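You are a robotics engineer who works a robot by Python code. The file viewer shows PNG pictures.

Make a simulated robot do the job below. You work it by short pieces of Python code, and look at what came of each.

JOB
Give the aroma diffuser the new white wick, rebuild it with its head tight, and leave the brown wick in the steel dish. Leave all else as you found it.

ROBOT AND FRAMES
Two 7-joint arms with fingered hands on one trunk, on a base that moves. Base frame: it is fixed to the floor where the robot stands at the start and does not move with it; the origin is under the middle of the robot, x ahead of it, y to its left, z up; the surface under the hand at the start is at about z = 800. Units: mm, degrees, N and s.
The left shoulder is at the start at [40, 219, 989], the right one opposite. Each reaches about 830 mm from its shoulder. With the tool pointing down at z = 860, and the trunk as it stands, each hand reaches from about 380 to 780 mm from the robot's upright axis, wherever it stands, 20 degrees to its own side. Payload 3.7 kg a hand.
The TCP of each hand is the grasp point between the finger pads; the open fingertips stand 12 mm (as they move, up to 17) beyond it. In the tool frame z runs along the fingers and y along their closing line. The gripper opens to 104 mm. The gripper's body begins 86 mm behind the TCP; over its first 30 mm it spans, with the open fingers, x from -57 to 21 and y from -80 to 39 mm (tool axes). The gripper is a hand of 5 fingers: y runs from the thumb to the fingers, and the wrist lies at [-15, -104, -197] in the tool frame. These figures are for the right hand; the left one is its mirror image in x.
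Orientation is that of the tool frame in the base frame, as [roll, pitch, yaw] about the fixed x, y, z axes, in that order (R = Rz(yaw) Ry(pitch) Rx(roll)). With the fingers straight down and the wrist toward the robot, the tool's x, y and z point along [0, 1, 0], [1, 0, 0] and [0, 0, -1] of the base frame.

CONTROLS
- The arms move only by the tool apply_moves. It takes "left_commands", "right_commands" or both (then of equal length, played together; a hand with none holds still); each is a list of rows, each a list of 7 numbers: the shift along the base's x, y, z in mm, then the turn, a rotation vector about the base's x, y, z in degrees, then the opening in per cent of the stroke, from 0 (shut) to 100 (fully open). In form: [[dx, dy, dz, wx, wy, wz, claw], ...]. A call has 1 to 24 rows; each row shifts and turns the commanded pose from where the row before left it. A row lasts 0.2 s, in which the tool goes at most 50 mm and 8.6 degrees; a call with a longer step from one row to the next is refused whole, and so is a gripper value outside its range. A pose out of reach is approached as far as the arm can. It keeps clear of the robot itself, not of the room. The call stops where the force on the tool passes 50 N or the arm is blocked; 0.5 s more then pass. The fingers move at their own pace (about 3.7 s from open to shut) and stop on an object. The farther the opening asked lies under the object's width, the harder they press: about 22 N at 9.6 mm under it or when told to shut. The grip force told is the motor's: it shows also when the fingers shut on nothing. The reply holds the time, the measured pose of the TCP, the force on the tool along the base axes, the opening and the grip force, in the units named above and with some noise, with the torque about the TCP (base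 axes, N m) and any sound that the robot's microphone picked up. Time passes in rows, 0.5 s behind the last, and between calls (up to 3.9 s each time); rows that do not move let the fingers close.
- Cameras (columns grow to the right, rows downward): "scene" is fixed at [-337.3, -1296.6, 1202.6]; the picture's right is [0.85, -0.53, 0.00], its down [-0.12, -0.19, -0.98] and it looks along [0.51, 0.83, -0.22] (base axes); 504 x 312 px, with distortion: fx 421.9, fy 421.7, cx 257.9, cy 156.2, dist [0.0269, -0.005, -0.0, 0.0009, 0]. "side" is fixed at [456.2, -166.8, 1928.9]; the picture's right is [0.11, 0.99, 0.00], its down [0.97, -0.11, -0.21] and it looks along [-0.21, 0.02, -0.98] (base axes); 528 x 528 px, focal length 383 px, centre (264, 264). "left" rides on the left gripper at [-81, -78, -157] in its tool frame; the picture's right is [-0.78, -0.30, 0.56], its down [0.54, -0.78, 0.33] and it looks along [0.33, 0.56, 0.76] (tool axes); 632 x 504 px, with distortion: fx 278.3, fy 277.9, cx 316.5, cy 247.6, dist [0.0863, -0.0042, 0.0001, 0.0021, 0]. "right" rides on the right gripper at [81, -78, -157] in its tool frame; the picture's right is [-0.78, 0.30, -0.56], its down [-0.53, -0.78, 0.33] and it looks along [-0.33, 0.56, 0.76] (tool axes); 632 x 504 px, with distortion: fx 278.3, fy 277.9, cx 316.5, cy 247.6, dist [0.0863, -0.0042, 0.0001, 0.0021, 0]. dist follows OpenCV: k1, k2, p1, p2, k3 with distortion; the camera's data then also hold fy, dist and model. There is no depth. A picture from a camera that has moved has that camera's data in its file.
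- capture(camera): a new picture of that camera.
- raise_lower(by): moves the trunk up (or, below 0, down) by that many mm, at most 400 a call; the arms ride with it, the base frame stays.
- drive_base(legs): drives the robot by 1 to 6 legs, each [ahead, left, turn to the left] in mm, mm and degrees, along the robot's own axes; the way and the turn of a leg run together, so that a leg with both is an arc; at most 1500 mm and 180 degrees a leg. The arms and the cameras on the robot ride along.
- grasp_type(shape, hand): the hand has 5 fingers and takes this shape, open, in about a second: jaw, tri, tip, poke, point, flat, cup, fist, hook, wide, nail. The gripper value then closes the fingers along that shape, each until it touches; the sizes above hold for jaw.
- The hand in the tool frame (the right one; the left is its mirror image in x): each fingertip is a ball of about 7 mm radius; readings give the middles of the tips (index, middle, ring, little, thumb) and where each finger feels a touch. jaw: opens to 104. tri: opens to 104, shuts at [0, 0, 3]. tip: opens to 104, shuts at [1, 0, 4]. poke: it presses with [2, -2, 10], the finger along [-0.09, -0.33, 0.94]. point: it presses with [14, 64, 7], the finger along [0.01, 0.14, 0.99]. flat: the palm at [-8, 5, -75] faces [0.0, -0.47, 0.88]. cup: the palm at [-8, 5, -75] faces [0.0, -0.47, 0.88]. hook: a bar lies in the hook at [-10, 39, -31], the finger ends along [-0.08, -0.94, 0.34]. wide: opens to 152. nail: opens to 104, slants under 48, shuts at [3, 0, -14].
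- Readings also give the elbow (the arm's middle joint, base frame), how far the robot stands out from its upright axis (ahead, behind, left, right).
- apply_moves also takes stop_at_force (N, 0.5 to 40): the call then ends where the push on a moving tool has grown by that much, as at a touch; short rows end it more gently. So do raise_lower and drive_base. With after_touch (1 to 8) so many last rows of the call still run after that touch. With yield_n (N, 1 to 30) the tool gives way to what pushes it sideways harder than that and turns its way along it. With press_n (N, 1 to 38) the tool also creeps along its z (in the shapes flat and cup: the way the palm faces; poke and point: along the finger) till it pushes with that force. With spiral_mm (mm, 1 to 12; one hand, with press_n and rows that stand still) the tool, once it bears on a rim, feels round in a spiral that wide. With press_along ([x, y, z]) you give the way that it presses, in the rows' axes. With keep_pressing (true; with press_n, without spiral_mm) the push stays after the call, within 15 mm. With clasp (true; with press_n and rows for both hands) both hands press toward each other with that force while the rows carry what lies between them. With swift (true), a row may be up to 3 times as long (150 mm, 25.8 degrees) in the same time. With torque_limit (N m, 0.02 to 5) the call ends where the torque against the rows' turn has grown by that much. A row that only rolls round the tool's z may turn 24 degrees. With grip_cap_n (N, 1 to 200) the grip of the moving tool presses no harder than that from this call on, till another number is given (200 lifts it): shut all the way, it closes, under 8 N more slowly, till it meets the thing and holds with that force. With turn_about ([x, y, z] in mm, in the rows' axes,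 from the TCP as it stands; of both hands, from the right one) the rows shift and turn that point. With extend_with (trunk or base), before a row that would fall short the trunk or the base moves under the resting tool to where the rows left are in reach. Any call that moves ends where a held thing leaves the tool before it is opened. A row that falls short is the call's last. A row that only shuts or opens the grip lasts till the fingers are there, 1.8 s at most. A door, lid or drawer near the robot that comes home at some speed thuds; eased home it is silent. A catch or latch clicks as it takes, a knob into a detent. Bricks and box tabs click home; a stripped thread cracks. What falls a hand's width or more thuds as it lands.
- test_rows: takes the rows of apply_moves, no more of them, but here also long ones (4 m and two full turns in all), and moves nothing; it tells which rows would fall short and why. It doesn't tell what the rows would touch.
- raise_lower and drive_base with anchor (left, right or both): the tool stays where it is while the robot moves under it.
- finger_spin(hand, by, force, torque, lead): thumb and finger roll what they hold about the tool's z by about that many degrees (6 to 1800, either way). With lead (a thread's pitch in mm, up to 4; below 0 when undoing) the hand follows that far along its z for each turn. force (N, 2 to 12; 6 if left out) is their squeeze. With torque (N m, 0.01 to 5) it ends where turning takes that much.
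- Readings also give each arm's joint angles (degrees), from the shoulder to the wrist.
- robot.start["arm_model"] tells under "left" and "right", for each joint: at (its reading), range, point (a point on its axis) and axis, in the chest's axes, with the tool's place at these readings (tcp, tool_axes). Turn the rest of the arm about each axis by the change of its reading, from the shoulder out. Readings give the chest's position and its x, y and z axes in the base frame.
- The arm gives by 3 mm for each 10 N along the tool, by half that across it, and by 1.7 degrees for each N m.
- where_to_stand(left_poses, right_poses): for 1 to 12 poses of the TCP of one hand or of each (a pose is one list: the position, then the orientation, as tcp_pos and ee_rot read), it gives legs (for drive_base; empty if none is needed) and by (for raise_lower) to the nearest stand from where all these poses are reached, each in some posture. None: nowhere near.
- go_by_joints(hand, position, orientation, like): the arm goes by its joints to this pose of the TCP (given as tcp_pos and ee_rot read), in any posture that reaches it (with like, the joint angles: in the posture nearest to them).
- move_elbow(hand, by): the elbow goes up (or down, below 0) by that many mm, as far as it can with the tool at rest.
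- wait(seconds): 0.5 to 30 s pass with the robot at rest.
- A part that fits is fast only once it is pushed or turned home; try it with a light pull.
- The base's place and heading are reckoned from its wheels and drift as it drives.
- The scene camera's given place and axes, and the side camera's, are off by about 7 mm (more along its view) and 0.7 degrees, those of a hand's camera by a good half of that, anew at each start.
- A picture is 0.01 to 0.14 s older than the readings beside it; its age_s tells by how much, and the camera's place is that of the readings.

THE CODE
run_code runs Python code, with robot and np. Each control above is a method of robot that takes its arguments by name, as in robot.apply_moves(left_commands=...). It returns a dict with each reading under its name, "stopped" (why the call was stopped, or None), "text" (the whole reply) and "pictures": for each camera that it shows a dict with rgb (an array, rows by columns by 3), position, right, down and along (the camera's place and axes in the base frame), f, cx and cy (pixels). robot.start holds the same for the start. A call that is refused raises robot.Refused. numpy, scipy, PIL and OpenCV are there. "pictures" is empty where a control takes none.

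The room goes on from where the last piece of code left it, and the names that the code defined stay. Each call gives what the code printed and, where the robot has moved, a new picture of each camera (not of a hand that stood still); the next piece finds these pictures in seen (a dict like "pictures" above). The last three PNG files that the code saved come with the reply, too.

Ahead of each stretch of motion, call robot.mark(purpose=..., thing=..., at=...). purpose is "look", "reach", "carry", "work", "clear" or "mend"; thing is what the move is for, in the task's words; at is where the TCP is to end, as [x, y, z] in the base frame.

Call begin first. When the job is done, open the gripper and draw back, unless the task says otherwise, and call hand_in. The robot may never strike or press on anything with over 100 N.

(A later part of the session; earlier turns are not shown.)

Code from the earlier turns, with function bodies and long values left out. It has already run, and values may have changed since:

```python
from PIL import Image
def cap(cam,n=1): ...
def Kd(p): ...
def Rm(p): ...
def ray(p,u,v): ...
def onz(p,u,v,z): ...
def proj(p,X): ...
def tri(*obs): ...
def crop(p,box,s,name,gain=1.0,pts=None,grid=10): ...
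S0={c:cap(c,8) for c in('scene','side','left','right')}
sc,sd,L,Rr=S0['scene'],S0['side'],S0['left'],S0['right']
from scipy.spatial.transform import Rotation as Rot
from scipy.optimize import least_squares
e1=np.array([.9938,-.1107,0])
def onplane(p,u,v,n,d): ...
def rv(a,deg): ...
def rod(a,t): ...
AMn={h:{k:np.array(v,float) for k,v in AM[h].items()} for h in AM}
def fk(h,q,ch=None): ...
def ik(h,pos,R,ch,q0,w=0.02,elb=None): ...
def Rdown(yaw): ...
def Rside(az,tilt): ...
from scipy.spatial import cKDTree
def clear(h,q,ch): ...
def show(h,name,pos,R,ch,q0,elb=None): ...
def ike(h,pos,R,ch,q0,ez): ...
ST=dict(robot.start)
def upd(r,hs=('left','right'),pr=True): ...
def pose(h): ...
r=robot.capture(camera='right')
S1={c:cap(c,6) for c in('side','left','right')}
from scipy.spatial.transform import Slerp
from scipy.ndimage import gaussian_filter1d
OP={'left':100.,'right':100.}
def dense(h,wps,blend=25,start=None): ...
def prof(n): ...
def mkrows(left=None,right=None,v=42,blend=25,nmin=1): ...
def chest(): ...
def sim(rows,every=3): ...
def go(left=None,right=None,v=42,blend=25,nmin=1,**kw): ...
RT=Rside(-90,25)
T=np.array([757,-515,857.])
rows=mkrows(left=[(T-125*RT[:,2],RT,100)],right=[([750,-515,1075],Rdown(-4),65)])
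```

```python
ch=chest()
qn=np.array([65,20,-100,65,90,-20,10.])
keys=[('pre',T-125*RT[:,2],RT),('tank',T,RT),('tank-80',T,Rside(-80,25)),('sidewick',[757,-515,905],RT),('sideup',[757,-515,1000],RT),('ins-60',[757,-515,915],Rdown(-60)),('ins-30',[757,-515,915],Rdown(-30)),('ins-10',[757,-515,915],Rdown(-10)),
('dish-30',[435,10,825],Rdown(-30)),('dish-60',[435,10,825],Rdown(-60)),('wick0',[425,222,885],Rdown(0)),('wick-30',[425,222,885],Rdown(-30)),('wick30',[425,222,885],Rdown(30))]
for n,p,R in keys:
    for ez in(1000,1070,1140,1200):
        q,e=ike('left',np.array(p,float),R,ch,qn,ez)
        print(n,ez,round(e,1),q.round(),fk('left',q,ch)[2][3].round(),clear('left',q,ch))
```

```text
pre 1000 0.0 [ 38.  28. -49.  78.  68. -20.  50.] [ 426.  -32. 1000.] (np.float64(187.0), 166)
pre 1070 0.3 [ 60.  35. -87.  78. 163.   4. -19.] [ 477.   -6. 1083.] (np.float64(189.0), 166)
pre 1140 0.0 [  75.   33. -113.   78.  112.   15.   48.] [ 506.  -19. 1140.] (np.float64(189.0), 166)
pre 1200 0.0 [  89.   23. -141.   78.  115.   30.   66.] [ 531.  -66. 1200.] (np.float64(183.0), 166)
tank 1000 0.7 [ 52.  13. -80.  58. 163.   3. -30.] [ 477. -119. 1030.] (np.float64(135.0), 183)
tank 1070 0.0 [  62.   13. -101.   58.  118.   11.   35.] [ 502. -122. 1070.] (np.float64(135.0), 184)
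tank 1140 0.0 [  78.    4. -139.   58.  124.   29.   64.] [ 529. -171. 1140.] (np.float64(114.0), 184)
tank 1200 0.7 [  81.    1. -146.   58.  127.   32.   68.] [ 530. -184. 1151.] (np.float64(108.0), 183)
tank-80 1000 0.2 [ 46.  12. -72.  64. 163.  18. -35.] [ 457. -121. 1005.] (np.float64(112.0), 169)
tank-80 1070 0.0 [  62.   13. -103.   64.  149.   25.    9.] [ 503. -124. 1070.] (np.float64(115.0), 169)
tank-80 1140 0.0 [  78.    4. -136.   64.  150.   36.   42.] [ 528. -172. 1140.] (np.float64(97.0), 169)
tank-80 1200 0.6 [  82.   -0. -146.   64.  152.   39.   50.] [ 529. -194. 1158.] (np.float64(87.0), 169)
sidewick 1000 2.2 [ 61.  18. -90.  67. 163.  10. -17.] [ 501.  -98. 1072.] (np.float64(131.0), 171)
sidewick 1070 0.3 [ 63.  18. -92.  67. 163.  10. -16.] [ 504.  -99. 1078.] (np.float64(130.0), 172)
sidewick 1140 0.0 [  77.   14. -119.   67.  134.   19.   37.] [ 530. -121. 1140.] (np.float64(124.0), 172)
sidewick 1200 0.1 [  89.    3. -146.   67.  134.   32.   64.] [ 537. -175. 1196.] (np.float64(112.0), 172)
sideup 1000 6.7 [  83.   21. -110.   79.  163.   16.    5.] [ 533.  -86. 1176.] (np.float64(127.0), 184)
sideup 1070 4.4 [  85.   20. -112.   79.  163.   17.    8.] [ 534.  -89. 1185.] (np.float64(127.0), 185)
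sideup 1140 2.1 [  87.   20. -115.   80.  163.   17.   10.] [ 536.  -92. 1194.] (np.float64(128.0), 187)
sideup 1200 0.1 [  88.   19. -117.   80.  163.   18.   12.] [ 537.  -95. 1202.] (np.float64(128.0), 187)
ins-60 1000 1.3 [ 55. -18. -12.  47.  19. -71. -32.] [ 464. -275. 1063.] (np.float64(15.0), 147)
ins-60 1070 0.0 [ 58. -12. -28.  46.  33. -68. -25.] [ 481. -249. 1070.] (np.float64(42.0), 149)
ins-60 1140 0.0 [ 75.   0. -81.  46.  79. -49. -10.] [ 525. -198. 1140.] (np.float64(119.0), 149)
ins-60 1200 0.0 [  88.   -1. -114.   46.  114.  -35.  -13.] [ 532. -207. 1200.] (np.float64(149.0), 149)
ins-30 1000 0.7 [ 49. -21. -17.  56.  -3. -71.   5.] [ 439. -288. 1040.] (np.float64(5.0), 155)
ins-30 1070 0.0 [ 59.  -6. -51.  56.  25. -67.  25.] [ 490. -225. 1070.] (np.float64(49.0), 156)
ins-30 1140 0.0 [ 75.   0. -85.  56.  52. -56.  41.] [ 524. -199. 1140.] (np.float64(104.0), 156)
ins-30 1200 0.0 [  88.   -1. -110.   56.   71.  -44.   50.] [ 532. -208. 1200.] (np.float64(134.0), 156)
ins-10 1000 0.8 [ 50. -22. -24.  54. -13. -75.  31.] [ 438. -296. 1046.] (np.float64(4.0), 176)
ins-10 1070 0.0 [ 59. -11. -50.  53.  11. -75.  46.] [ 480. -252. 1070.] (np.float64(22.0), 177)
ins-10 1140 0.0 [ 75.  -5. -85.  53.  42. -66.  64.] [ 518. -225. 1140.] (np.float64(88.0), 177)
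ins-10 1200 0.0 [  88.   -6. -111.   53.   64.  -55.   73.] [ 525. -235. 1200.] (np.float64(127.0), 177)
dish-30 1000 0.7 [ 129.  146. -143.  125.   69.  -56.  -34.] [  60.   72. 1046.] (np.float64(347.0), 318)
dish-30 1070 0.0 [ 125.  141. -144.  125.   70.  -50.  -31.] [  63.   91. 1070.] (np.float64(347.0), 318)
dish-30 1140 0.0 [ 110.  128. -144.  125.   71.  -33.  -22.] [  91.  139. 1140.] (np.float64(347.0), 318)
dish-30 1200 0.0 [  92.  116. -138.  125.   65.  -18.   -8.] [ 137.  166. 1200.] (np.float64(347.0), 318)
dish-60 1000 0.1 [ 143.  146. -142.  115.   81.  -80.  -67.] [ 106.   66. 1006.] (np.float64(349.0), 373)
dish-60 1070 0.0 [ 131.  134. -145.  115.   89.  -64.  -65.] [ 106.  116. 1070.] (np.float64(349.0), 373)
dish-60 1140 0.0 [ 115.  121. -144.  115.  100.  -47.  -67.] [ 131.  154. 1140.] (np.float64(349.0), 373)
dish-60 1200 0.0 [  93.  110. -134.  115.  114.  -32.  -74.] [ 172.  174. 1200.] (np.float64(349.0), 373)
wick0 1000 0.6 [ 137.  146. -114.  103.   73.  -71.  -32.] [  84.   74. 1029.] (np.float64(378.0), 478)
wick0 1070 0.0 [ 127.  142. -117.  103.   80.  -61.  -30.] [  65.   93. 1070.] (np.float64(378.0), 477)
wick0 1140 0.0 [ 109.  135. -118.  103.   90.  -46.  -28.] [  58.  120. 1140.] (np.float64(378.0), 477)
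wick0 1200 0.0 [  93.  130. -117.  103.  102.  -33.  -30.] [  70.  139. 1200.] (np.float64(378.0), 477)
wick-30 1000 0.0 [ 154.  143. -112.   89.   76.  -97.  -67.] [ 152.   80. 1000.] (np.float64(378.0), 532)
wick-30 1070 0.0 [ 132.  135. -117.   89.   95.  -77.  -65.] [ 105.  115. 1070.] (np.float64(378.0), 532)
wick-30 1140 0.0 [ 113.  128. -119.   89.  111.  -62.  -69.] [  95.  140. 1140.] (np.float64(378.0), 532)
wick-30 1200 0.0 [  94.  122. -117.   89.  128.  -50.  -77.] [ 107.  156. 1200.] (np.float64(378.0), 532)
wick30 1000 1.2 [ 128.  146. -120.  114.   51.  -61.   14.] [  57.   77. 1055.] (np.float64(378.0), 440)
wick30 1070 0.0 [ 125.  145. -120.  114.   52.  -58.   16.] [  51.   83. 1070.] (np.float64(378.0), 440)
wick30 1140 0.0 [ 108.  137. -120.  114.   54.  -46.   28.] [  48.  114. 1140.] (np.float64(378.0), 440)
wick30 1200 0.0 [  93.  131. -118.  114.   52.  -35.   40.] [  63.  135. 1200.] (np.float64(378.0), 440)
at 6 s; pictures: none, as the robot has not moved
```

```python
rng=np.random.default_rng(0)
def allsol(h,p,R,ch,n=40):
    lo,hi=AMn[h]['range'].T;out=[]
    for i in range(n):
        q0=lo+(hi-lo)*rng.uniform(.1,.9,7);q,e=ik(h,np.array(p,float),R,ch,q0,w=0.01)
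        if e<.5 and not any(np.abs(q-o).max()<25 for o in out): out.append(q)
    out.sort(key=lambda q:(q[5]>0,q[1]))
    for q in out: print('   ',q.round(),'m',np.minimum(q-lo,hi-q).min().round(),fk(h,q,ch)[2][3].round())
for n,p,R in keys[8:12]:
    print(n);allsol('left',p,R,ch,45)
```

```text
dish-30
    [  83.   12.  133.  125.  -52.  -98. -171.] m 1.0 [ 534. -100. 1171.]
    [-36.  18.  44. 125.  63. -76. -44.] m 19.0 [ 75.  -7. 970.]
    [113.  42. 144. 125. -67. -61. 168.] m 3.0 [ 466.   51. 1292.]
    [-65.  48.  36. 125.  71. -38. -25.] m 1.0 [  80.  126. 1119.]
    [169.  73. 120. 125. -67. -20. 142.] m 1.0 [ 288.  162. 1295.]
    [  40.  105. -100.  125.  -35.   -8.  103.] m 19.0 [ 222.  175. 1266.]
    [ 10. 105. -76. 125. -60. -14. 132.] m 19.0 [ 257.  170. 1283.]
    [  58.  107. -115.  125.    7.   -6.   58.] m 19.0 [ 198.  176. 1251.]
    [  73.  109. -126.  125.   43.   -9.   19.] m 19.0 [ 175.  174. 1235.]
    [ 106.  124. -143.  125.   70.  -28.  -19.] m 4.0 [ 103.  149. 1159.]
    [  -9.   -3.   61.  125. -134.  106.  115.] m 9.0 [ 181. -132.  904.]
    [ 75.   5. 127. 125. 135. 107.  17.] m 8.0 [ 526. -139. 1124.]
    [ -49.   32.   38.  125. -112.   58.  145.] m 17.0 [  59.   63. 1037.]
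    [120.  49. 144. 125. 111.  52. -17.] m 3.0 [ 433.   83. 1304.]
    [169.  72. 120. 125. 113.  20. -38.] m 1.0 [ 288.  162. 1295.]
    [  3. 106. -71. 125. 117.  16. -44.] m 19.0 [ 266.  168. 1287.]
    [  68.  108. -123.  125. -146.    8. -151.] m 18.0 [ 183.  175. 1240.]
    [-31. 113. -47. 125. 110.  29. -30.] m 19.0 [ 329.  147. 1306.]
    [ 105.  124. -143.  125. -110.   28.  161.] m 4.0 [ 105.  150. 1161.]
dish-60
    [ -19.   16.   48.  115.   66. -105.  -74.] m 10.0 [151. -25. 931.]
    [109.  35. 142. 115. -90. -62. 167.] m 5.0 [ 490.   19. 1285.]
    [-40.  37.  37. 115.  83. -76. -66.] m 26.0 [ 104.   78. 1020.]
    [  25.  103.  -82.  115.  158.  -17. -109.] m 6.0 [ 246.  174. 1266.]
    [  52.  103. -104.  115.  139.  -21.  -92.] m 25.0 [ 221.  177. 1248.]
    [ -11.  106.  -53.  115. -162.  -17. -145.] m 2.0 [ 290.  163. 1290.]
    [  95.  110. -136.  115.  113.  -33.  -73.] m 11.0 [ 169.  173. 1197.]
    [ -55.  128.  -35.  115. -105.  -41.  171.] m 1.0 [ 418.   92. 1314.]
    [ 141.  145. -142.  115.   82.  -78.  -66.] m 2.0 [ 105.   72. 1013.]
    [ 76.   6. 123. 115. 115. 106.  -3.] m 9.0 [ 528. -129. 1134.]
    [ -12.   10.   53.  115. -122.  114.  101.] m 1.0 [181. -60. 914.]
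    [ 99.  25. 138. 115.  97.  76. -12.] m 9.0 [ 520.  -31. 1249.]
    [123.  50. 145. 115.  77.  43. -10.] m 2.0 [ 428.   84. 1313.]
    [-54.  50.  35. 115. -88.  59. 115.] m 12.0 [ 111.  130. 1091.]
    [  53.  103. -105.  115.  -42.   21.   88.] m 29.0 [ 220.  177. 1247.]
    [ 15. 103. -73. 115. -13.  17.  63.] m 29.0 [ 256.  172. 1272.]
    [  82.  107. -127.  115.  -59.   28.  102.] m 20.0 [ 188.  176. 1218.]
    [-13. 107. -52. 115.  20.  17.  33.] m 29.0 [ 292.  162. 1291.]
    [-40. 117. -37. 115.  58.  27.   1.] m 26.0 [ 358.  132. 1312.]
wick0
    [  11.   21.   87.  103.   29. -114.  -65.] m 1.0 [298. -16. 936.]
    [-30.  29.  69. 103.  65. -83. -37.] m 32.0 [119.  47. 984.]
    [-65.  42.  62. 103.  87. -51. -28.] m 1.0 [  57.  112. 1117.]
    [ 131.   52.  116.  103.  -81.  -60. -152.] m 20.0 [ 398.  101. 1330.]
    [  36.  119.  -98.  103. -145.  -14. -121.] m 19.0 [ 180.  156. 1327.]
    [ -16.  120.  -74.  103.  -96.  -38. -152.] m 20.0 [ 305.  135. 1357.]
    [  56.  121. -106.  103.  160.  -13.  -73.] m 4.0 [ 137.  157. 1297.]
    [ 109.  135. -118.  103.   90.  -45.  -28.] m 12.0 [  58.  121. 1142.]
    [ -10.   24.   77.  103. -130.  100.  132.] m 15.0 [198.  11. 940.]
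    [ -52.   37.   64.  103. -101.   62.  150.] m 14.0 [  67.   91. 1065.]
    [100.  42. 118. 103. 115.  83.  36.] m 29.0 [ 474.   52. 1251.]
    [126.  51. 117. 103. 101.  63.  29.] m 30.0 [ 410.   95. 1323.]
    [169.  60. 103. 103.  81.  35.  28.] m 1.0 [ 292.  138. 1357.]
    [ 25. 118. -93. 103.  53.  18.  44.] m 29.0 [ 205.  154. 1339.]
    [  46.  120. -102.  103.   10.   12.   81.] m 27.0 [ 158.  157. 1313.]
    [  78.  125. -114.  103.  -64.   22.  142.] m 22.0 [  93.  150. 1246.]
wick-30
    [  -6.   32.   76.   89.   56. -114.  -75.] m 1.0 [226.  46. 961.]
    [-36.  41.  65.  89.  85. -88. -65.] m 27.0 [ 126.   96. 1029.]
    [  85.   41.  115.   89.  -70. -102. -155.] m 13.0 [ 476.   50. 1190.]
    [   3.  114.  -80.   89. -146.  -43. -136.] m 18.0 [ 259.  156. 1331.]
    [ -38.  120.  -65.   89. -115.  -59. -153.] m 19.0 [ 354.  128. 1329.]
    [  87.  121. -115.   89.  135.  -47.  -80.] m 26.0 [ 116.  160. 1218.]
    [ 120.  131. -119.   89.  105.  -67.  -67.] m 16.0 [  95.  132. 1115.]
    [ -16.   34.   72.   89. -114.  106.  110.] m 9.0 [186.  62. 976.]
    [ 97.  45. 117.  89.  99.  92.  22.] m 23.0 [ 463.   68. 1235.]
    [-53.  47.  62.  89. -81.  73. 114.] m 13.0 [  99.  123. 1089.]
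    [141.  59. 115.  89.  66.  60.  26.] m 29.0 [ 357.  127. 1328.]
    [169.  65. 106.  89.  46.  47.  37.] m 1.0 [ 290.  149. 1335.]
    [ 42. 114. -99.  89.  -1.  38.  69.] m 33.0 [ 186.  166. 1299.]
    [ -9. 115. -75.  89.  44.  47.  38.] m 32.0 [ 285.  150. 1335.]
at 6 s; pictures: none, as the robot has not moved
```

```python
def jsim(h,q1,n=9):
    q0=np.array(ST[h+'_joint angles'],float)
    for t in np.linspace(0,1,n):
        q=q0+(q1-q0)*t;p,R,pts=fk(h,q,chest());print(round(t,2),p.round(),'z',R[:,2].round(2),'y',R[:,1].round(2),'elb',pts[3].round(),clear(h,q,chest()),'e1',(p@e1).round())
def eul(R): return [float(x) for x in Rot.from_matrix(R).as_euler('xyz',degrees=True)]
T=np.array([756,-512,857.])
pre=T-125*RT[:,2]
qpre,e=ike('left',pre,RT,chest(),np.array([75,33,-113,78,112,15,48.]),1140);print(qpre,e);jsim('left',qpre)
robot.mark(purpose='reach',thing='diffuser cover',at=[752,-511,1060])
upd(robot.grasp_type(shape='tri',hand='right'),['right']);print(ST['right_fingertips'])
r=go(right=[([752,-511,1060],Rdown(-4),60)]);OP['right']=60;print(ST['right_fingertips'])
```

```text
[  74.81408126   33.45108744 -112.73421031   78.78691468  111.8331228
   14.6538529    48.07108771] 1.8210290026969713e-06
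0.0 [ 526.  -37. 1239.] z [ 0.  0. -1.] y [ 0.99 -0.13 -0.  ] elb [ 212.  160. 1325.] (np.float64(378.0), 403) e1 527.0
0.12 [ 578.  -59. 1209.] z [ 0.   -0.34 -0.94] y [ 0.99 -0.11  0.04] elb [ 242.  172. 1277.] (np.float64(378.0), 404) e1 581.0
0.25 [ 630.  -89. 1175.] z [-0.01 -0.6  -0.8 ] y [ 1.   -0.07  0.04] elb [ 277.  173. 1232.] (np.float64(368.0), 390) e1 636.0
0.38 [ 677. -129. 1135.] z [-0.02 -0.77 -0.64] y [ 1.   -0.03  0.01] elb [ 318.  163. 1194.] (np.float64(337.0), 361) e1 688.0
0.5 [ 716. -181. 1088.] z [-0.02 -0.87 -0.49] y [ 1.   -0.   -0.04] elb [ 360.  142. 1165.] (np.float64(302.0), 321) e1 732.0
0.62 [ 742. -242. 1038.] z [-0.02 -0.92 -0.4 ] y [ 1.    0.01 -0.09] elb [ 402.  112. 1144.] (np.float64(271.0), 274) e1 764.0
0.75 [ 754. -302.  988.] z [-0.02 -0.93 -0.37] y [ 0.99  0.02 -0.11] elb [ 442.   74. 1134.] (np.float64(237.0), 228) e1 783.0
0.88 [ 757. -356.  943.] z [-0.01 -0.93 -0.38] y [ 1.    0.02 -0.08] elb [ 476.   31. 1133.] (np.float64(210.0), 190) e1 791.0
1.0 [ 756. -399.  910.] z [-0.   -0.91 -0.42] y [ 1.  0. -0.] elb [ 505.  -17. 1140.] (np.float64(190.0), 165) e1 795.0
stopped: None t 7.2 chest [152.8, -346.9, 1218.4] [156.3, -352.7, -7.9]
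  right tcp_pos=[578.2, -360.8, 1238.7] ee_rot=[-179.9, 0.2, 82.2] force=[0.0, -0.3, 0.5] moment=[0.03, 0.01, -0.01] width=102.3 finger_force=0.1 joint angles=[119.9, 10.6, -80.7, 97.6, -95.9, 98.8, -94.1] elbow=[424.6, -648.3, 1381.8]
[[9.3, 57.4, 3.4], [-9.3, 58.6, 4.5], [-25.5, -7.1, -52.3], [-37.0, -9.6, -56.8], [0.0, -58.8, 2.1]]
stopped: None t 9.5 chest [154.3, -348.2, 1219.0] [156.2, -352.7, -7.9]
  right tcp_pos=[752.1, -510.4, 1060.8] ee_rot=[179.9, -0.1, 86.0] force=[-0.4, 0.5, -0.7] moment=[0.05, -0.02, -0.05] width=63.2 finger_force=0.0 joint angles=[97.2, 25.4, -93.5, 82.0, -114.5, 68.8, -121.3] elbow=[436.1, -729.7, 1255.2]
  extra {"right joints allow a turn about the tool's z of": [90.0, -30.0]}
[[7.8, 37.8, 3.7], [-9.6, 36.6, 4.5], [-25.4, -6.6, -56.0], [-35.8, -8.5, -62.7], [0.3, -38.4, 2.9]]
at 9 s; pictures: scene, right, side
```

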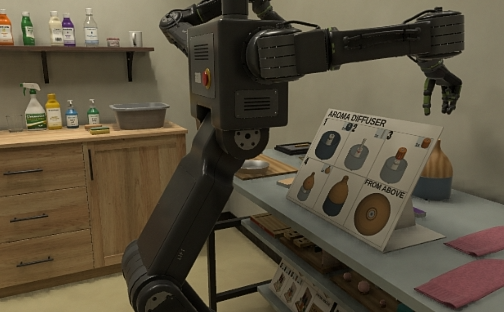

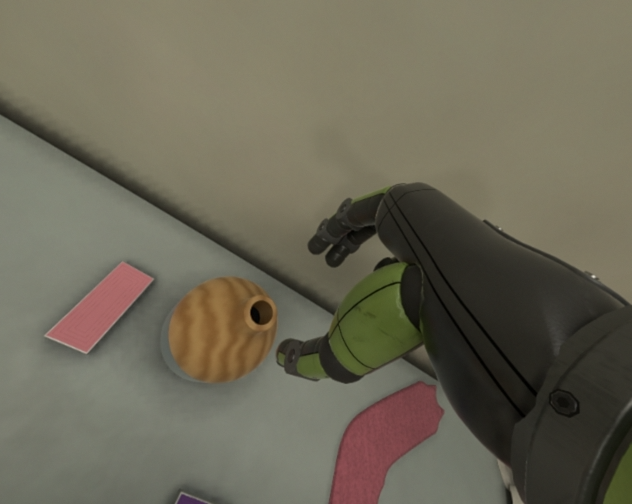

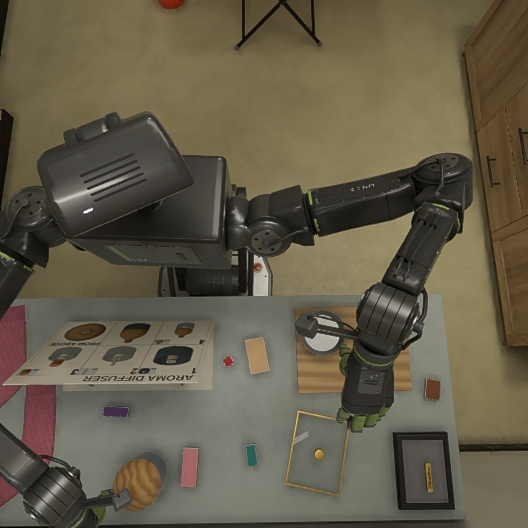

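```python
def snap(h,n=6):
    p=cap(h,n);p['tcp'],p['R']=pose(h);p['tips']=np.array(ST[h+'_fingertips']);p['hand']=h;return p
R2=snap('right')
robot.mark(purpose='reach',thing='diffuser tank',at=[float(x) for x in pre])
upd(robot.grasp_type(shape='wide',hand='left'),['left']);print(ST['left_fingertips'])
r=upd(robot.go_by_joints(hand='left',position=[float(x) for x in pre],orientation=eul(RT),like=[float(x) for x in qpre]))
L2=snap('left')
crop(R2,(150,265,310,395),7,'a.png',1.5)
```

```text
stopped: None t 10.4 chest [154.3, -348.1, 1219.0] [156.2, -352.7, -7.9]
  left tcp_pos=[527.2, -33.1, 1237.4] ee_rot=[-179.8, 0.0, 82.4] force=[0.3, 0.0, -0.8] moment=[-0.01, -0.03, 0.01] width=150.5 finger_force=0.1 joint angles=[36.0, 110.8, 1.7, 123.5, 107.9, -79.1, 32.3] elbow=[208.8, 159.6, 1319.2]
[[-5.7, 83.1, -13.9], [10.4, 82.6, -12.3], [27.4, 79.1, -12.7], [43.0, 73.1, -32.5], [-0.2, -83.1, -14.2]]
stopped: None t 14.7 chest [155.9, -350.9, 1218.0] [156.2, -352.7, -7.9]
  left tcp_pos=[757.1, -398.2, 909.8] ee_rot=[-179.9, 65.0, 90.2] force=[0.3, 0.3, -0.2] moment=[-0.01, -0.04, 0.04] width=151.6 finger_force=0.1 joint angles=[73.8, 34.0, -110.5, 79.4, 115.2, 13.6, 43.3] elbow=[501.5, -12.7, 1138.3]
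  right tcp_pos=[752.8, -512.1, 1061.0] ee_rot=[-180.0, -0.1, 86.0] force=[0.5, 0.0, 0.0] moment=[-0.04, -0.02, 0.03] width=64.0 finger_force=0.0 joint angles=[97.3, 25.4, -93.5, 82.3, -114.5, 69.0, -121.2] elbow=[436.5, -727.9, 1255.0]
at 15 s; pictures: scene, left, side, a.png
```

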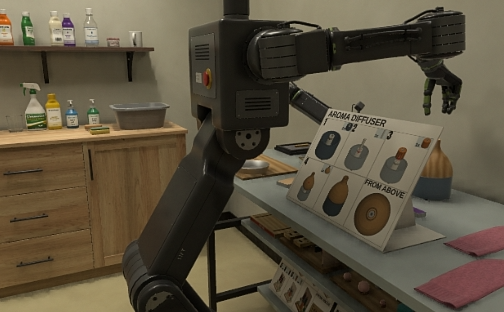

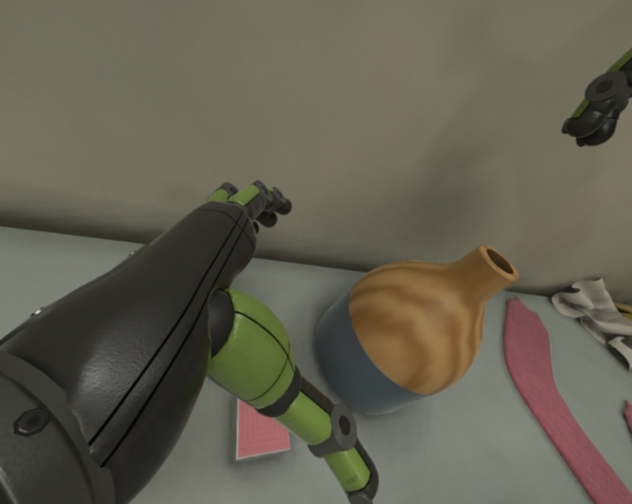

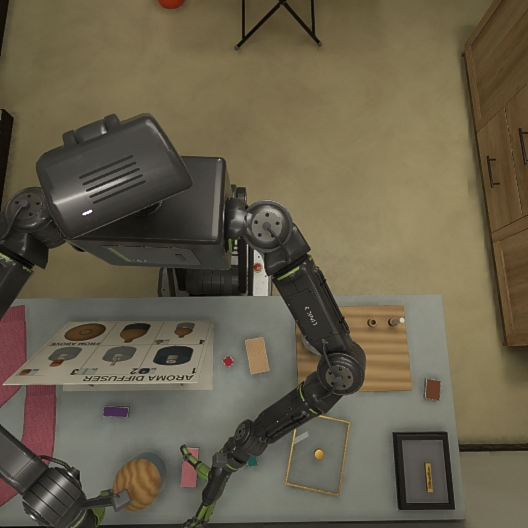

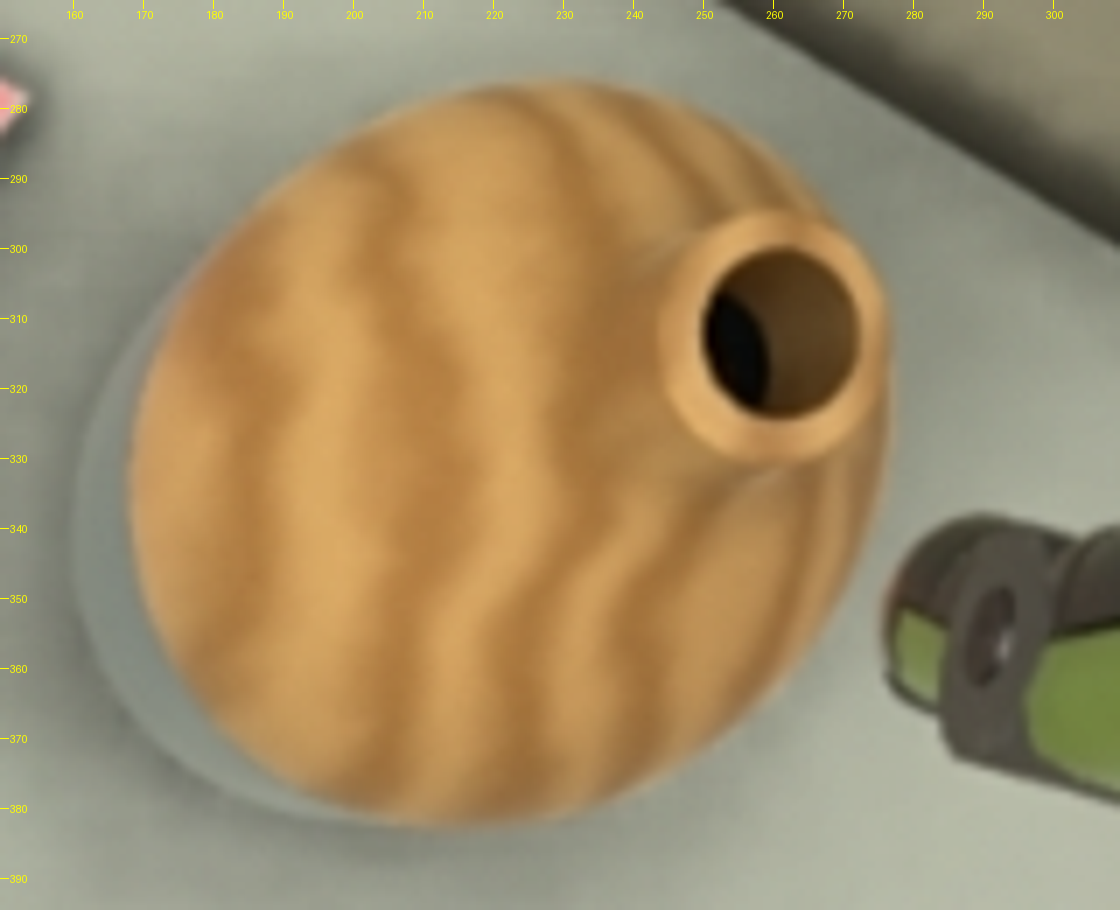

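```python
R3=snap('right')
def tipsw(p): return p['tcp']+p['tips']@p['R'].T
def circ(c,r,n=60):
    a=np.linspace(0,2*np.pi,n,endpoint=False);return np.array(c,float)+r*np.c_[np.cos(a),np.sin(a),0*a]
def ball(p,c,r,n=30):
    d=c-p['position'];d/=np.linalg.norm(d);u=np.cross(d,[0,0,1]);u/=np.linalg.norm(u);v=np.cross(d,u);a=np.linspace(0,2*np.pi,n,endpoint=False)
    return c+r*(np.outer(np.cos(a),u)+np.outer(np.sin(a),v))
crop(L2,(300,230,540,430),5,'a.png',1.5)
crop(R3,(0,190,400,420),3,'b.png',2,pts=proj(R3,np.concatenate([ball(R3,c,7) for c in tipsw(R3)[[0,1,4]]]+[ball(R3,c,7) for c in tipsw(L2)[[0,4]]])),grid=20)
crop(L2,(200,160,420,504),3.5,'c.png',2,pts=proj(L2,np.concatenate([ball(L2,c,7) for c in tipsw(L2)])),grid=20)
print(tri((S1['right'],319.9,264.7),(R2,260.9,312)))
```

```text
(array([ 755.4, -505.8,  980.8]), [0.1, 0.1])
at 15 s; pictures: a.png, b.png, c.png
```

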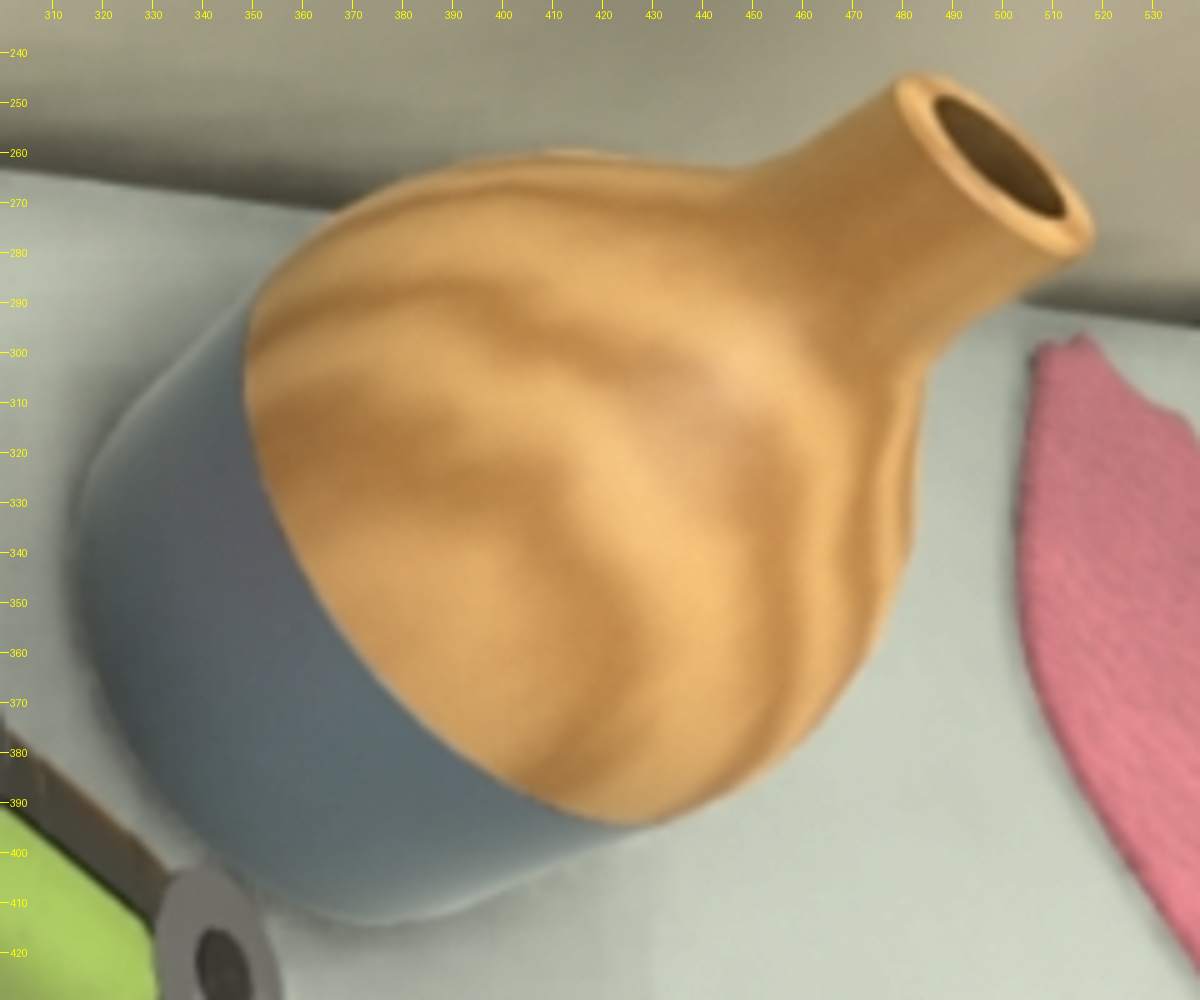

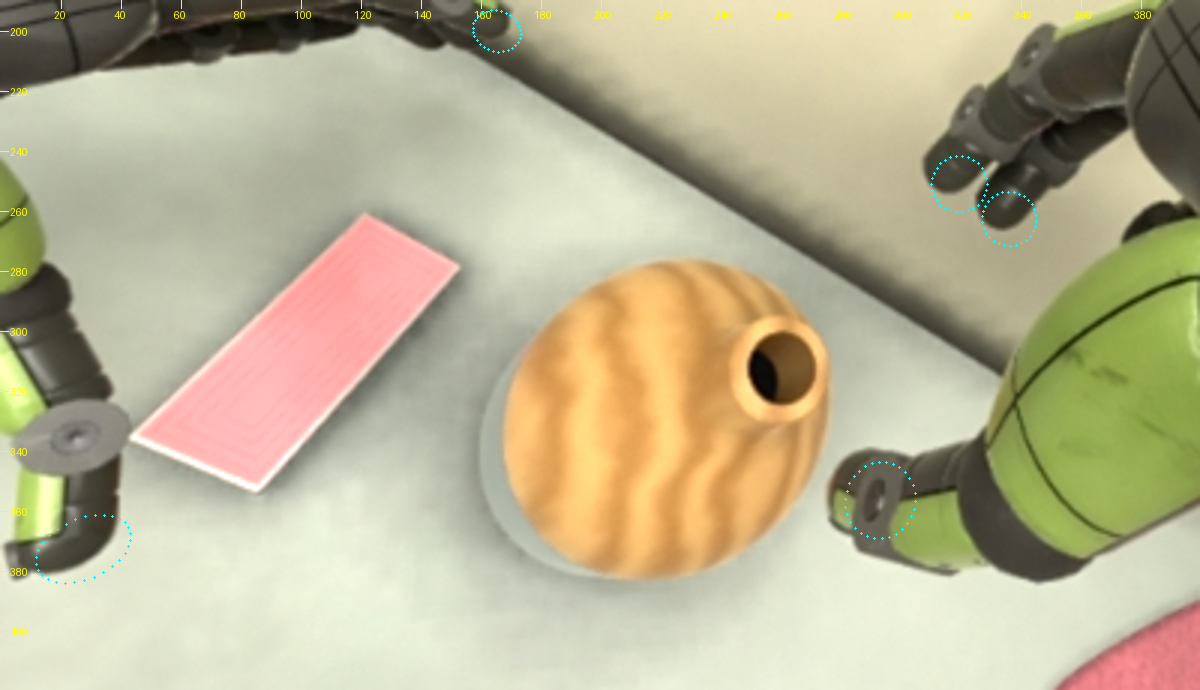

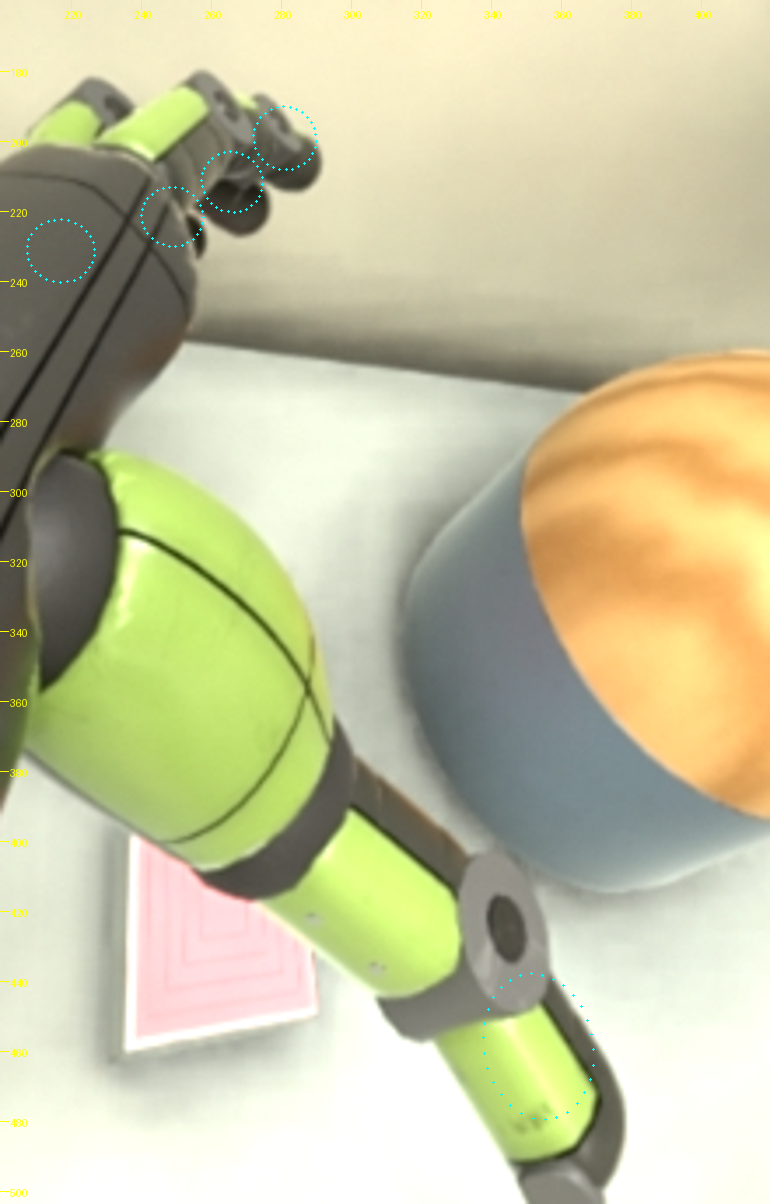

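```python
from PIL import ImageDraw
IM={'L0':S0['left'],'R0':S0['right'],'L1':S1['left'],'R1':S1['right'],'L2':L2,'R2':R2,'R3':R3,'sd':sd,'sc':sc}
def mosaic(items,name,half=10,s=9,cols=6,gain=1.4):
    W=(2*half+1)*s;rows=(len(items)+cols-1)//cols;M=Image.new('RGB',(cols*(W+4),rows*(W+4)))
    for i,(k,lab,u,v) in enumerate(items):
        a=Image.fromarray(np.clip(IM[k]['rgb']*gain,0,255).astype(np.uint8));iu,iv=int(round(u)),int(round(v))
        im=a.crop((iu-half,iv-half,iu+half+1,iv+half+1)).resize((W,W),Image.BICUBIC);d=ImageDraw.Draw(im)
        X=(u-iu+half+.5)*s;Y=(v-iv+half+.5)*s
        d.line([(X-5,Y),(X+5,Y)],fill=(0,0,255));d.line([(X,Y-5),(X,Y+5)],fill=(0,0,255));d.text((2,2),f'{k} {lab} {u:.1f},{v:.1f}',fill=(0,0,255))
        M.paste(im,((i%cols)*(W+4),(i//cols)*(W+4)))
    M.save(name)
OBS=[('R1','p1',212.5,281.5),('R1','p2',229.5,290.8),('R1','p3',249.3,255.4),('R1','p4',235.3,245.7),
('L1','p1',545,163.5),('L1','p2',571,148.5),('L1','p3',531,119.5),('L1','p4',508.3,134.8),
('R3','p1',43,335.3),('R3','p2',85.5,353.5),('R3','p3',153,278.3),('R3','p4',121,260.5),
('L2','p1',235,459.7),('L2','p2',290.3,449),
('sd','p1',198,447.5),('sd','p2',183,447.2),('sd','p3',180.3,486.3),('sd','p4',195.5,486.5),
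('L0','bFL',397,135),('R0','bFL',160,135),('sd','bFL',411,389.8),('L0','bNL',478.3,260),('sd','bNL',403,304.6),
('R0','bNR',273,431),('L1','bNR',571,470),('sd','bNR',294.5,307),('R0','bFR',336,270),('L1','bFR',449,307),('sd','bFR',298,392.5),
('L1','t1',549,295),('L1','t2',626,348),('L1','t3',589,372),('L1','t4',519,316),('R1','t1',53,355),('sd','t1',249,375),('sd','t2',244,340),('sd','t3',265,337),('sd','t4',270,371),('R0','t2',378,404),('R0','t3',351,395),
('L1','knob',383,255),('R1','knob',12,175),('R0','knob',353,189),('sd','knob',319,454),
('R1','plf',149,352),('L1','plf',605,238),('sd','plf',212.5,389.5),('L2','neck',499,261)]
mosaic(OBS[:24],'a.png');mosaic(OBS[24:],'b.png')
```

```text
at 15 s; pictures: a.png, b.png
```

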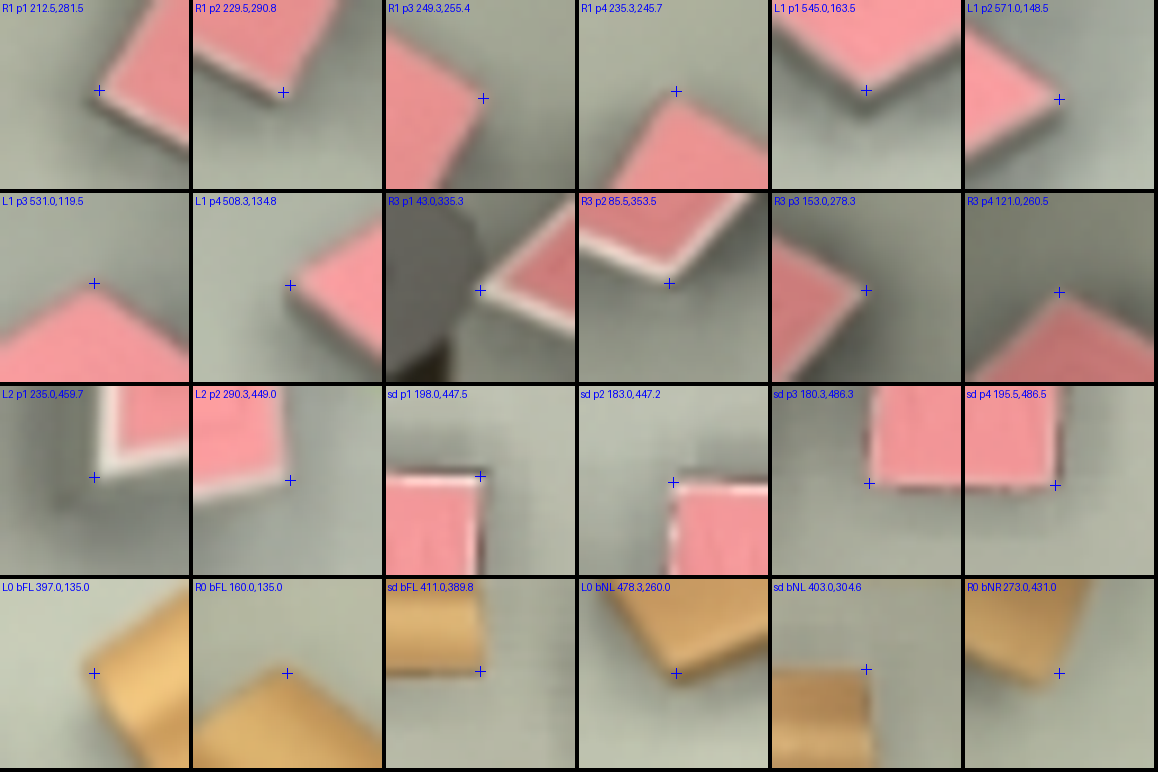

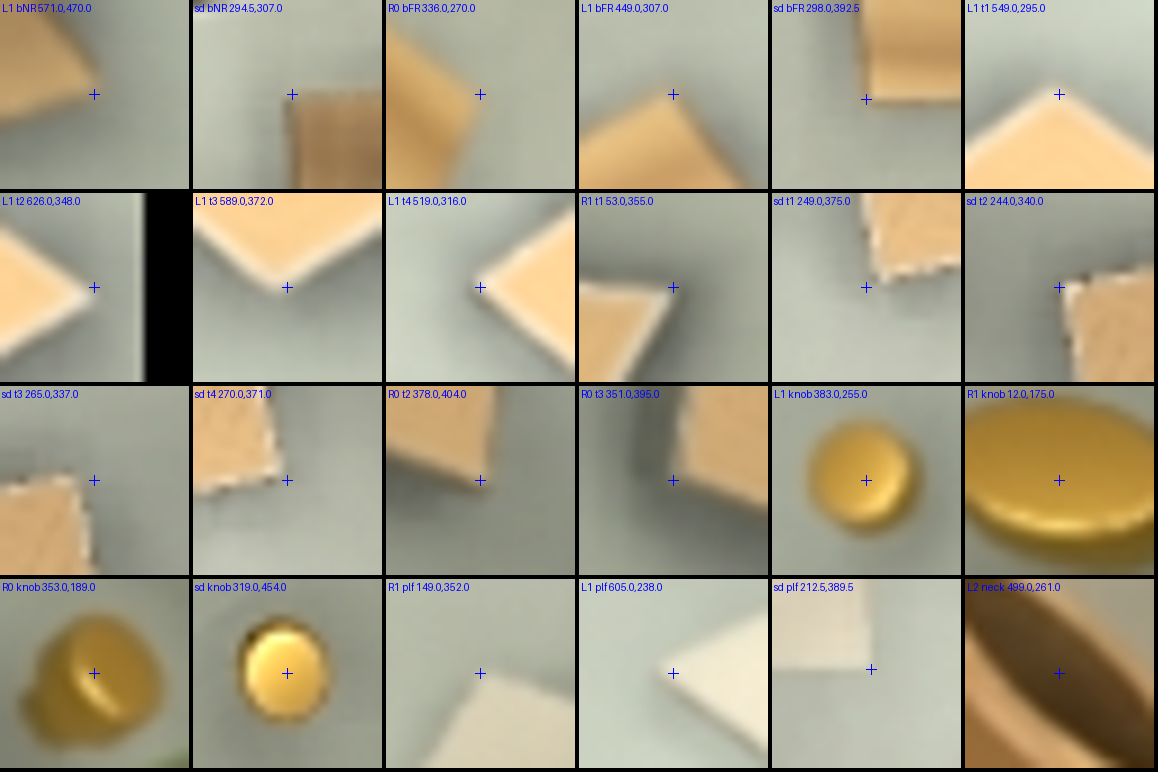

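```python
fix={('L0','bFL'):(395.2,134.2),('R0','bFL'):(159.5,133.6),('sd','bFL'):(411.5,390),('L0','bNL'):(478,260),('R0','bNR'):(271.8,432.6),('L1','bNR'):(572,468.8),('sd','bNR'):(294.5,306.7),('R0','bFR'):(336.6,270.3),('L1','bFR'):(449,306.2),('sd','bFR'):(298.3,392.6),
('L1','t1'):(548.8,293.8),('L1','t2'):(626.3,349),('L1','t3'):(587.8,372.9),('L1','t4'):(518.3,315.7),('R1','t1'):(53.2,355.1),('sd','t1'):(250.3,374.6),('sd','t2'):(244.4,339.7),('sd','t3'):(263,336.7),('sd','t4'):(269.3,370.7),('R0','t2'):(378.7,404.8),('R0','t3'):(350.5,394.7),
('R1','plf'):(149.3,351.8),('L1','plf'):(603.3,237.5),('L2','neck'):(499.0,260.8)}
OBS=[(k,n,*fix.get((k,n),(u,v))) for k,n,u,v in OBS if n!='knob']
OBS+=[('R1','neck',319.9,264.7),('R2','neck',260.9,312),('R3','neck',260.5,312),('sd','neck',122.5,499.3),('sc','neck',434.5,139),
('L0','wick',481.2,169.2),('R0','wick',46.4,226.6),('sd','wick',401.5,319.7),('sc','wick',224,139),
('L0','ring2',553.6,166.6),('R0','ring2',125.1,289.6),('sd','ring2',372.5,321.7),
('sc','bNL',210,159.3),('sc','bNR',242.5,178),('sc','bFL',260,153.3),
('sd','plR',3,384.3),('sc','plR',443,126.5),('R1','plR',447.5,484),('sd','plL',197.5,382.5),('sc','plL',328.5,107.7),('R1','plL',155.3,381),('sd','plf2',62.5,390.7),('sc','plf2',446,236.6),('R1','plf2',338,420)]
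MT={'right':(np.array([81,-78,-157.]),),'left':(np.array([-81,-78,-157.]),)}
def camof(k): return {'L':'left','R':'right'}.get(k[0]) or {'sd':'side','sc':'scene'}[k[:2]]
CAL={c:np.zeros(6) for c in('left','right','side','scene')}
def corr(p,e,odo=None,j=None):
    q=dict(p);R=Rm(p);pos=np.array(p['position'],float)+R.T@e[:3];R=Rot.from_rotvec(np.radians(e[3:])).as_matrix()@R
    if odo is not None:
        Rz=rod([0,0,1],np.radians(odo[2]));pos=Rz@pos+[odo[0],odo[1],0];R=R@Rz.T
    if j is not None:
        pos=pos+j[:3];R=Rot.from_rotvec(np.radians(j[3:])).as_matrix()@R
    q['position']=pos;q['right'],q['down'],q['along']=R;return q
TIPO=[('R3',0,315.7,245.5),('R3',1,333.3,257.7),('L2',0,283.3,206),('L2',1,268.5,219)]
PT={}
def BA(pr=True):
    names=sorted({o[1] for o in OBS if sum(x[1]==o[1] for x in OBS)>1});ims=sorted({o[0] for o in OBS});cams=list(CAL)
    X0=[PT[n] if n in PT else tri(*[(IM[k],u,v) for k,m,u,v in OBS if m==n])[0] for n in names]
    by={k:[(names.index(n),u,v) for kk,n,u,v in OBS if kk==k and n in names] for k in ims}
    def un(x): return x[:24].reshape(4,6),x[24:27],x[27:30],x[30:30+6*len(ims)].reshape(-1,6),x[30+6*len(ims):].reshape(-1,3)
    def f(x,det=False):
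        E,odo,to,J,X=un(x);r=[]
        for i,k in enumerate(ims):
            p=corr(IM[k],E[cams.index(camof(k))],odo if k in('L0','R0') or k[0]=='s' else None,J[i])
            o=np.array(by[k]);d=proj(p,X[o[:,0].astype(int)])-o[:,1:];r.append(d.ravel()/.4)
            if det: print(k,'rms',np.sqrt((d**2).mean()).round(2),'max',np.abs(d).max().round(2),J[i].round(2))
        for k,i,u,v in TIPO:
            p=corr(IM[k],E[cams.index(camof(k))]);s=1 if k[0]=='R' else -1
            r.append((proj(p,p['tcp']+p['R']@(p['tips'][i]+to*[s,1,1]))[0]-[u,v])/1.0)
            if det: print('tip',k,r[-1].round(1))
        r+=[(E[:2]/[2.5,2.5,3.5,.3,.3,.3]).ravel(),(E[2:]/[4.5,4.5,7,.5,.5,.5]).ravel(),odo/[8,8,.6],to/1.5,(J/[.5,.5,.5,.07,.07,.07]).ravel()]
        return np.concatenate(r)
    x0=np.r_[np.concatenate([CAL[c] for c in cams]),np.zeros(6+6*len(ims)),np.ravel(X0)]
    s=least_squares(f,x0,max_nfev=12);E,odo,to,J,X=un(s.x);sg=np.sqrt(np.diag(np.linalg.inv(s.jac.T@s.jac)));SE,_,_,_,SX=un(sg)
    for i,c in enumerate(cams): CAL[c]=E[i].copy();print(c,E[i].round(2),SE[i].round(2))
    global ODO;ODO=odo.copy();print('odo',odo.round(2),'tipoff',to.round(1))
    for n,x,e in zip(names,X,SX):
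        PT[n]=x.copy()
        if pr is True or n in pr: print(n,x.round(1),e.round(1))
    f(s.x,True)
BA()
def C(p): return corr(p,CAL[p['hand']])
```

```text
left [-1.66 -4.91  3.37 -0.19 -0.   -0.22] [0.91 1.25 1.51 0.16 0.15 0.13]
right [ 1.75  3.98  1.57  0.02  0.01 -0.1 ] [0.96 1.12 1.53 0.12 0.14 0.14]
side [ 1.01 -4.97  0.04  0.07 -0.12  0.67] [3.06 2.74 2.26 0.16 0.16 0.16]
scene [-2.92 -4.47 -2.66 -0.01  0.53 -0.13] [3.67 3.69 4.15 0.16 0.15 0.18]
odo [ 1.22 -2.93  0.13] tipoff [ 0.4 -0.3  0.6]
bFL [608.5 237.  813.2] [2.7 1.8 2.3]
bFR [586.1 -79.8 813. ] [2.1 1.2 2.3]
bNL [371.5 254.2 812.3] [2.6 2.  2.8]
bNR [348.3 -62.  810.7] [2.  1.4 2. ]
neck [ 753.7 -510.6  977. ] [1.5 0.9 1.2]
p1 [ 700.5 -364.6  813.2] [1.6 1.  2. ]
p2 [ 695.  -403.9  814.4] [1.6 1.  1.9]
p3 [ 789.3 -417.2  814.4] [1.7 1.  2.4]
p4 [ 794.7 -377.9  814.6] [1.7 1.  2.3]
plL [ 513.1 -313.5 1067.6] [1.6 0.9 1.9]
plR [ 475.6 -730.7 1067.1] [1.6 1.6 1.6]
plf [ 553.5 -317.4  806.7] [1.8 1.2 3.8]
plf2 [ 517.  -735.4  804.1] [1.8 1.5 2. ]
ring2 [412.9 152.2 835.7] [2.4 1.7 2.3]
t1 [ 523.7 -207.6  813.1] [1.8 1.1 3.7]
t2 [ 427.3 -215.6  813. ] [1.9 1.2 2.3]
t3 [ 422.1 -161.7  812. ] [1.9 1.2 2.2]
t4 [ 519.  -153.4  808.5] [ 2.3  1.3 12.1]
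wick [417.2 211.4 898.5] [2.5 1.8 2.1]
L0 rms 0.04 max 0.07 [-0.01 -0.03 -0.04  0.   -0.   -0.01]
L1 rms 0.22 max 0.55 [-0.06  0.03 -0.06  0.   -0.01 -0.03]
L2 rms 0.21 max 0.28 [ 0.18  0.03  0.03 -0.    0.01  0.02]
R0 rms 0.08 max 0.15 [ 0.1  -0.02  0.14 -0.02 -0.01  0.  ]
R1 rms 0.26 max 0.66 [-0.25  0.   -0.18  0.02  0.02  0.02]
R2 rms 0.07 max 0.1 [-0.16 -0.1  -0.02  0.02 -0.    0.  ]
R3 rms 0.17 max 0.47 [ 0.28  0.04  0.06 -0.03 -0.01 -0.03]
sc rms 0.27 max 0.77 [-0.03  0.02  0.06 -0.    0.01 -0.  ]
sd rms 0.25 max 0.56 [-0.06  0.02  0.01  0.   -0.    0.01]
tip R3 [0.4 0.4]
tip R3 [-0.4 -0.1]
tip L2 [0.1 0.1]
tip L2 [-0.4 -0.5]
at 15 s; pictures: none, as the robot has not moved
```

```python
def fitcirc(obs,x0,fixz=None,fixr=None,fixxy=None):
    def un(x):
        x=x.copy()
        if fixz is not None:x[2]=fixz
        if fixr is not None:x[3]=fixr
        if fixxy is not None:x[:2]=fixxy
        return x
    def f(x):
        x=un(x);r=[]
        for p,uv in obs:
            c=proj(p,circ(x[:3],x[3],360));t=np.roll(c,-1,0)-np.roll(c,1,0);nn=np.c_[t[:,1],-t[:,0]];nn/=np.linalg.norm(nn,axis=1)[:,None]
            i=cKDTree(c).query(uv)[1];r.append(((np.array(uv)-c[i])*nn[i]).sum(1))
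        return np.concatenate(r)
    s=least_squares(f,np.array(x0,float),loss='soft_l1',f_scale=.5);return un(s.x).round(2),np.sqrt((s.fun**2).mean()).round(2)
a=L2['rgb'].astype(float);g=a[...,0]-a[...,2];seam=[]
for v in range(296,392,3):
    row=g[v,335:440];i=np.argmax(row>32);seam.append((335+i-1+(32-row[i-1])/(row[i]-row[i-1]),v))
print(fitcirc([(C(L2),seam)],[753.7,-510.6,873,60],fixxy=[753.7,-510.6]),fitcirc([(C(L2),seam)],[753.7,-510.6,873,60],fixr=60))
Dc=np.array([753.7,-510.6])
mod=np.concatenate([circ([*Dc,977],15),circ([*Dc,977],10.5),circ([*Dc,873],60),circ([*Dc,806],59)])
crop(L2,(300,230,540,430),5,'a.png',1.5,pts=proj(C(L2),mod));crop(R3,(150,265,310,395),7,'b.png',1.5,pts=proj(C(R3),mod))
```

```text
(array([ 753.7 , -510.6 ,  872.66,   56.85]), np.float64(0.19)) (array([ 756.67, -521.42,  864.37,   60.  ]), np.float64(0.1))
at 15 s; pictures: a.png, b.png
```

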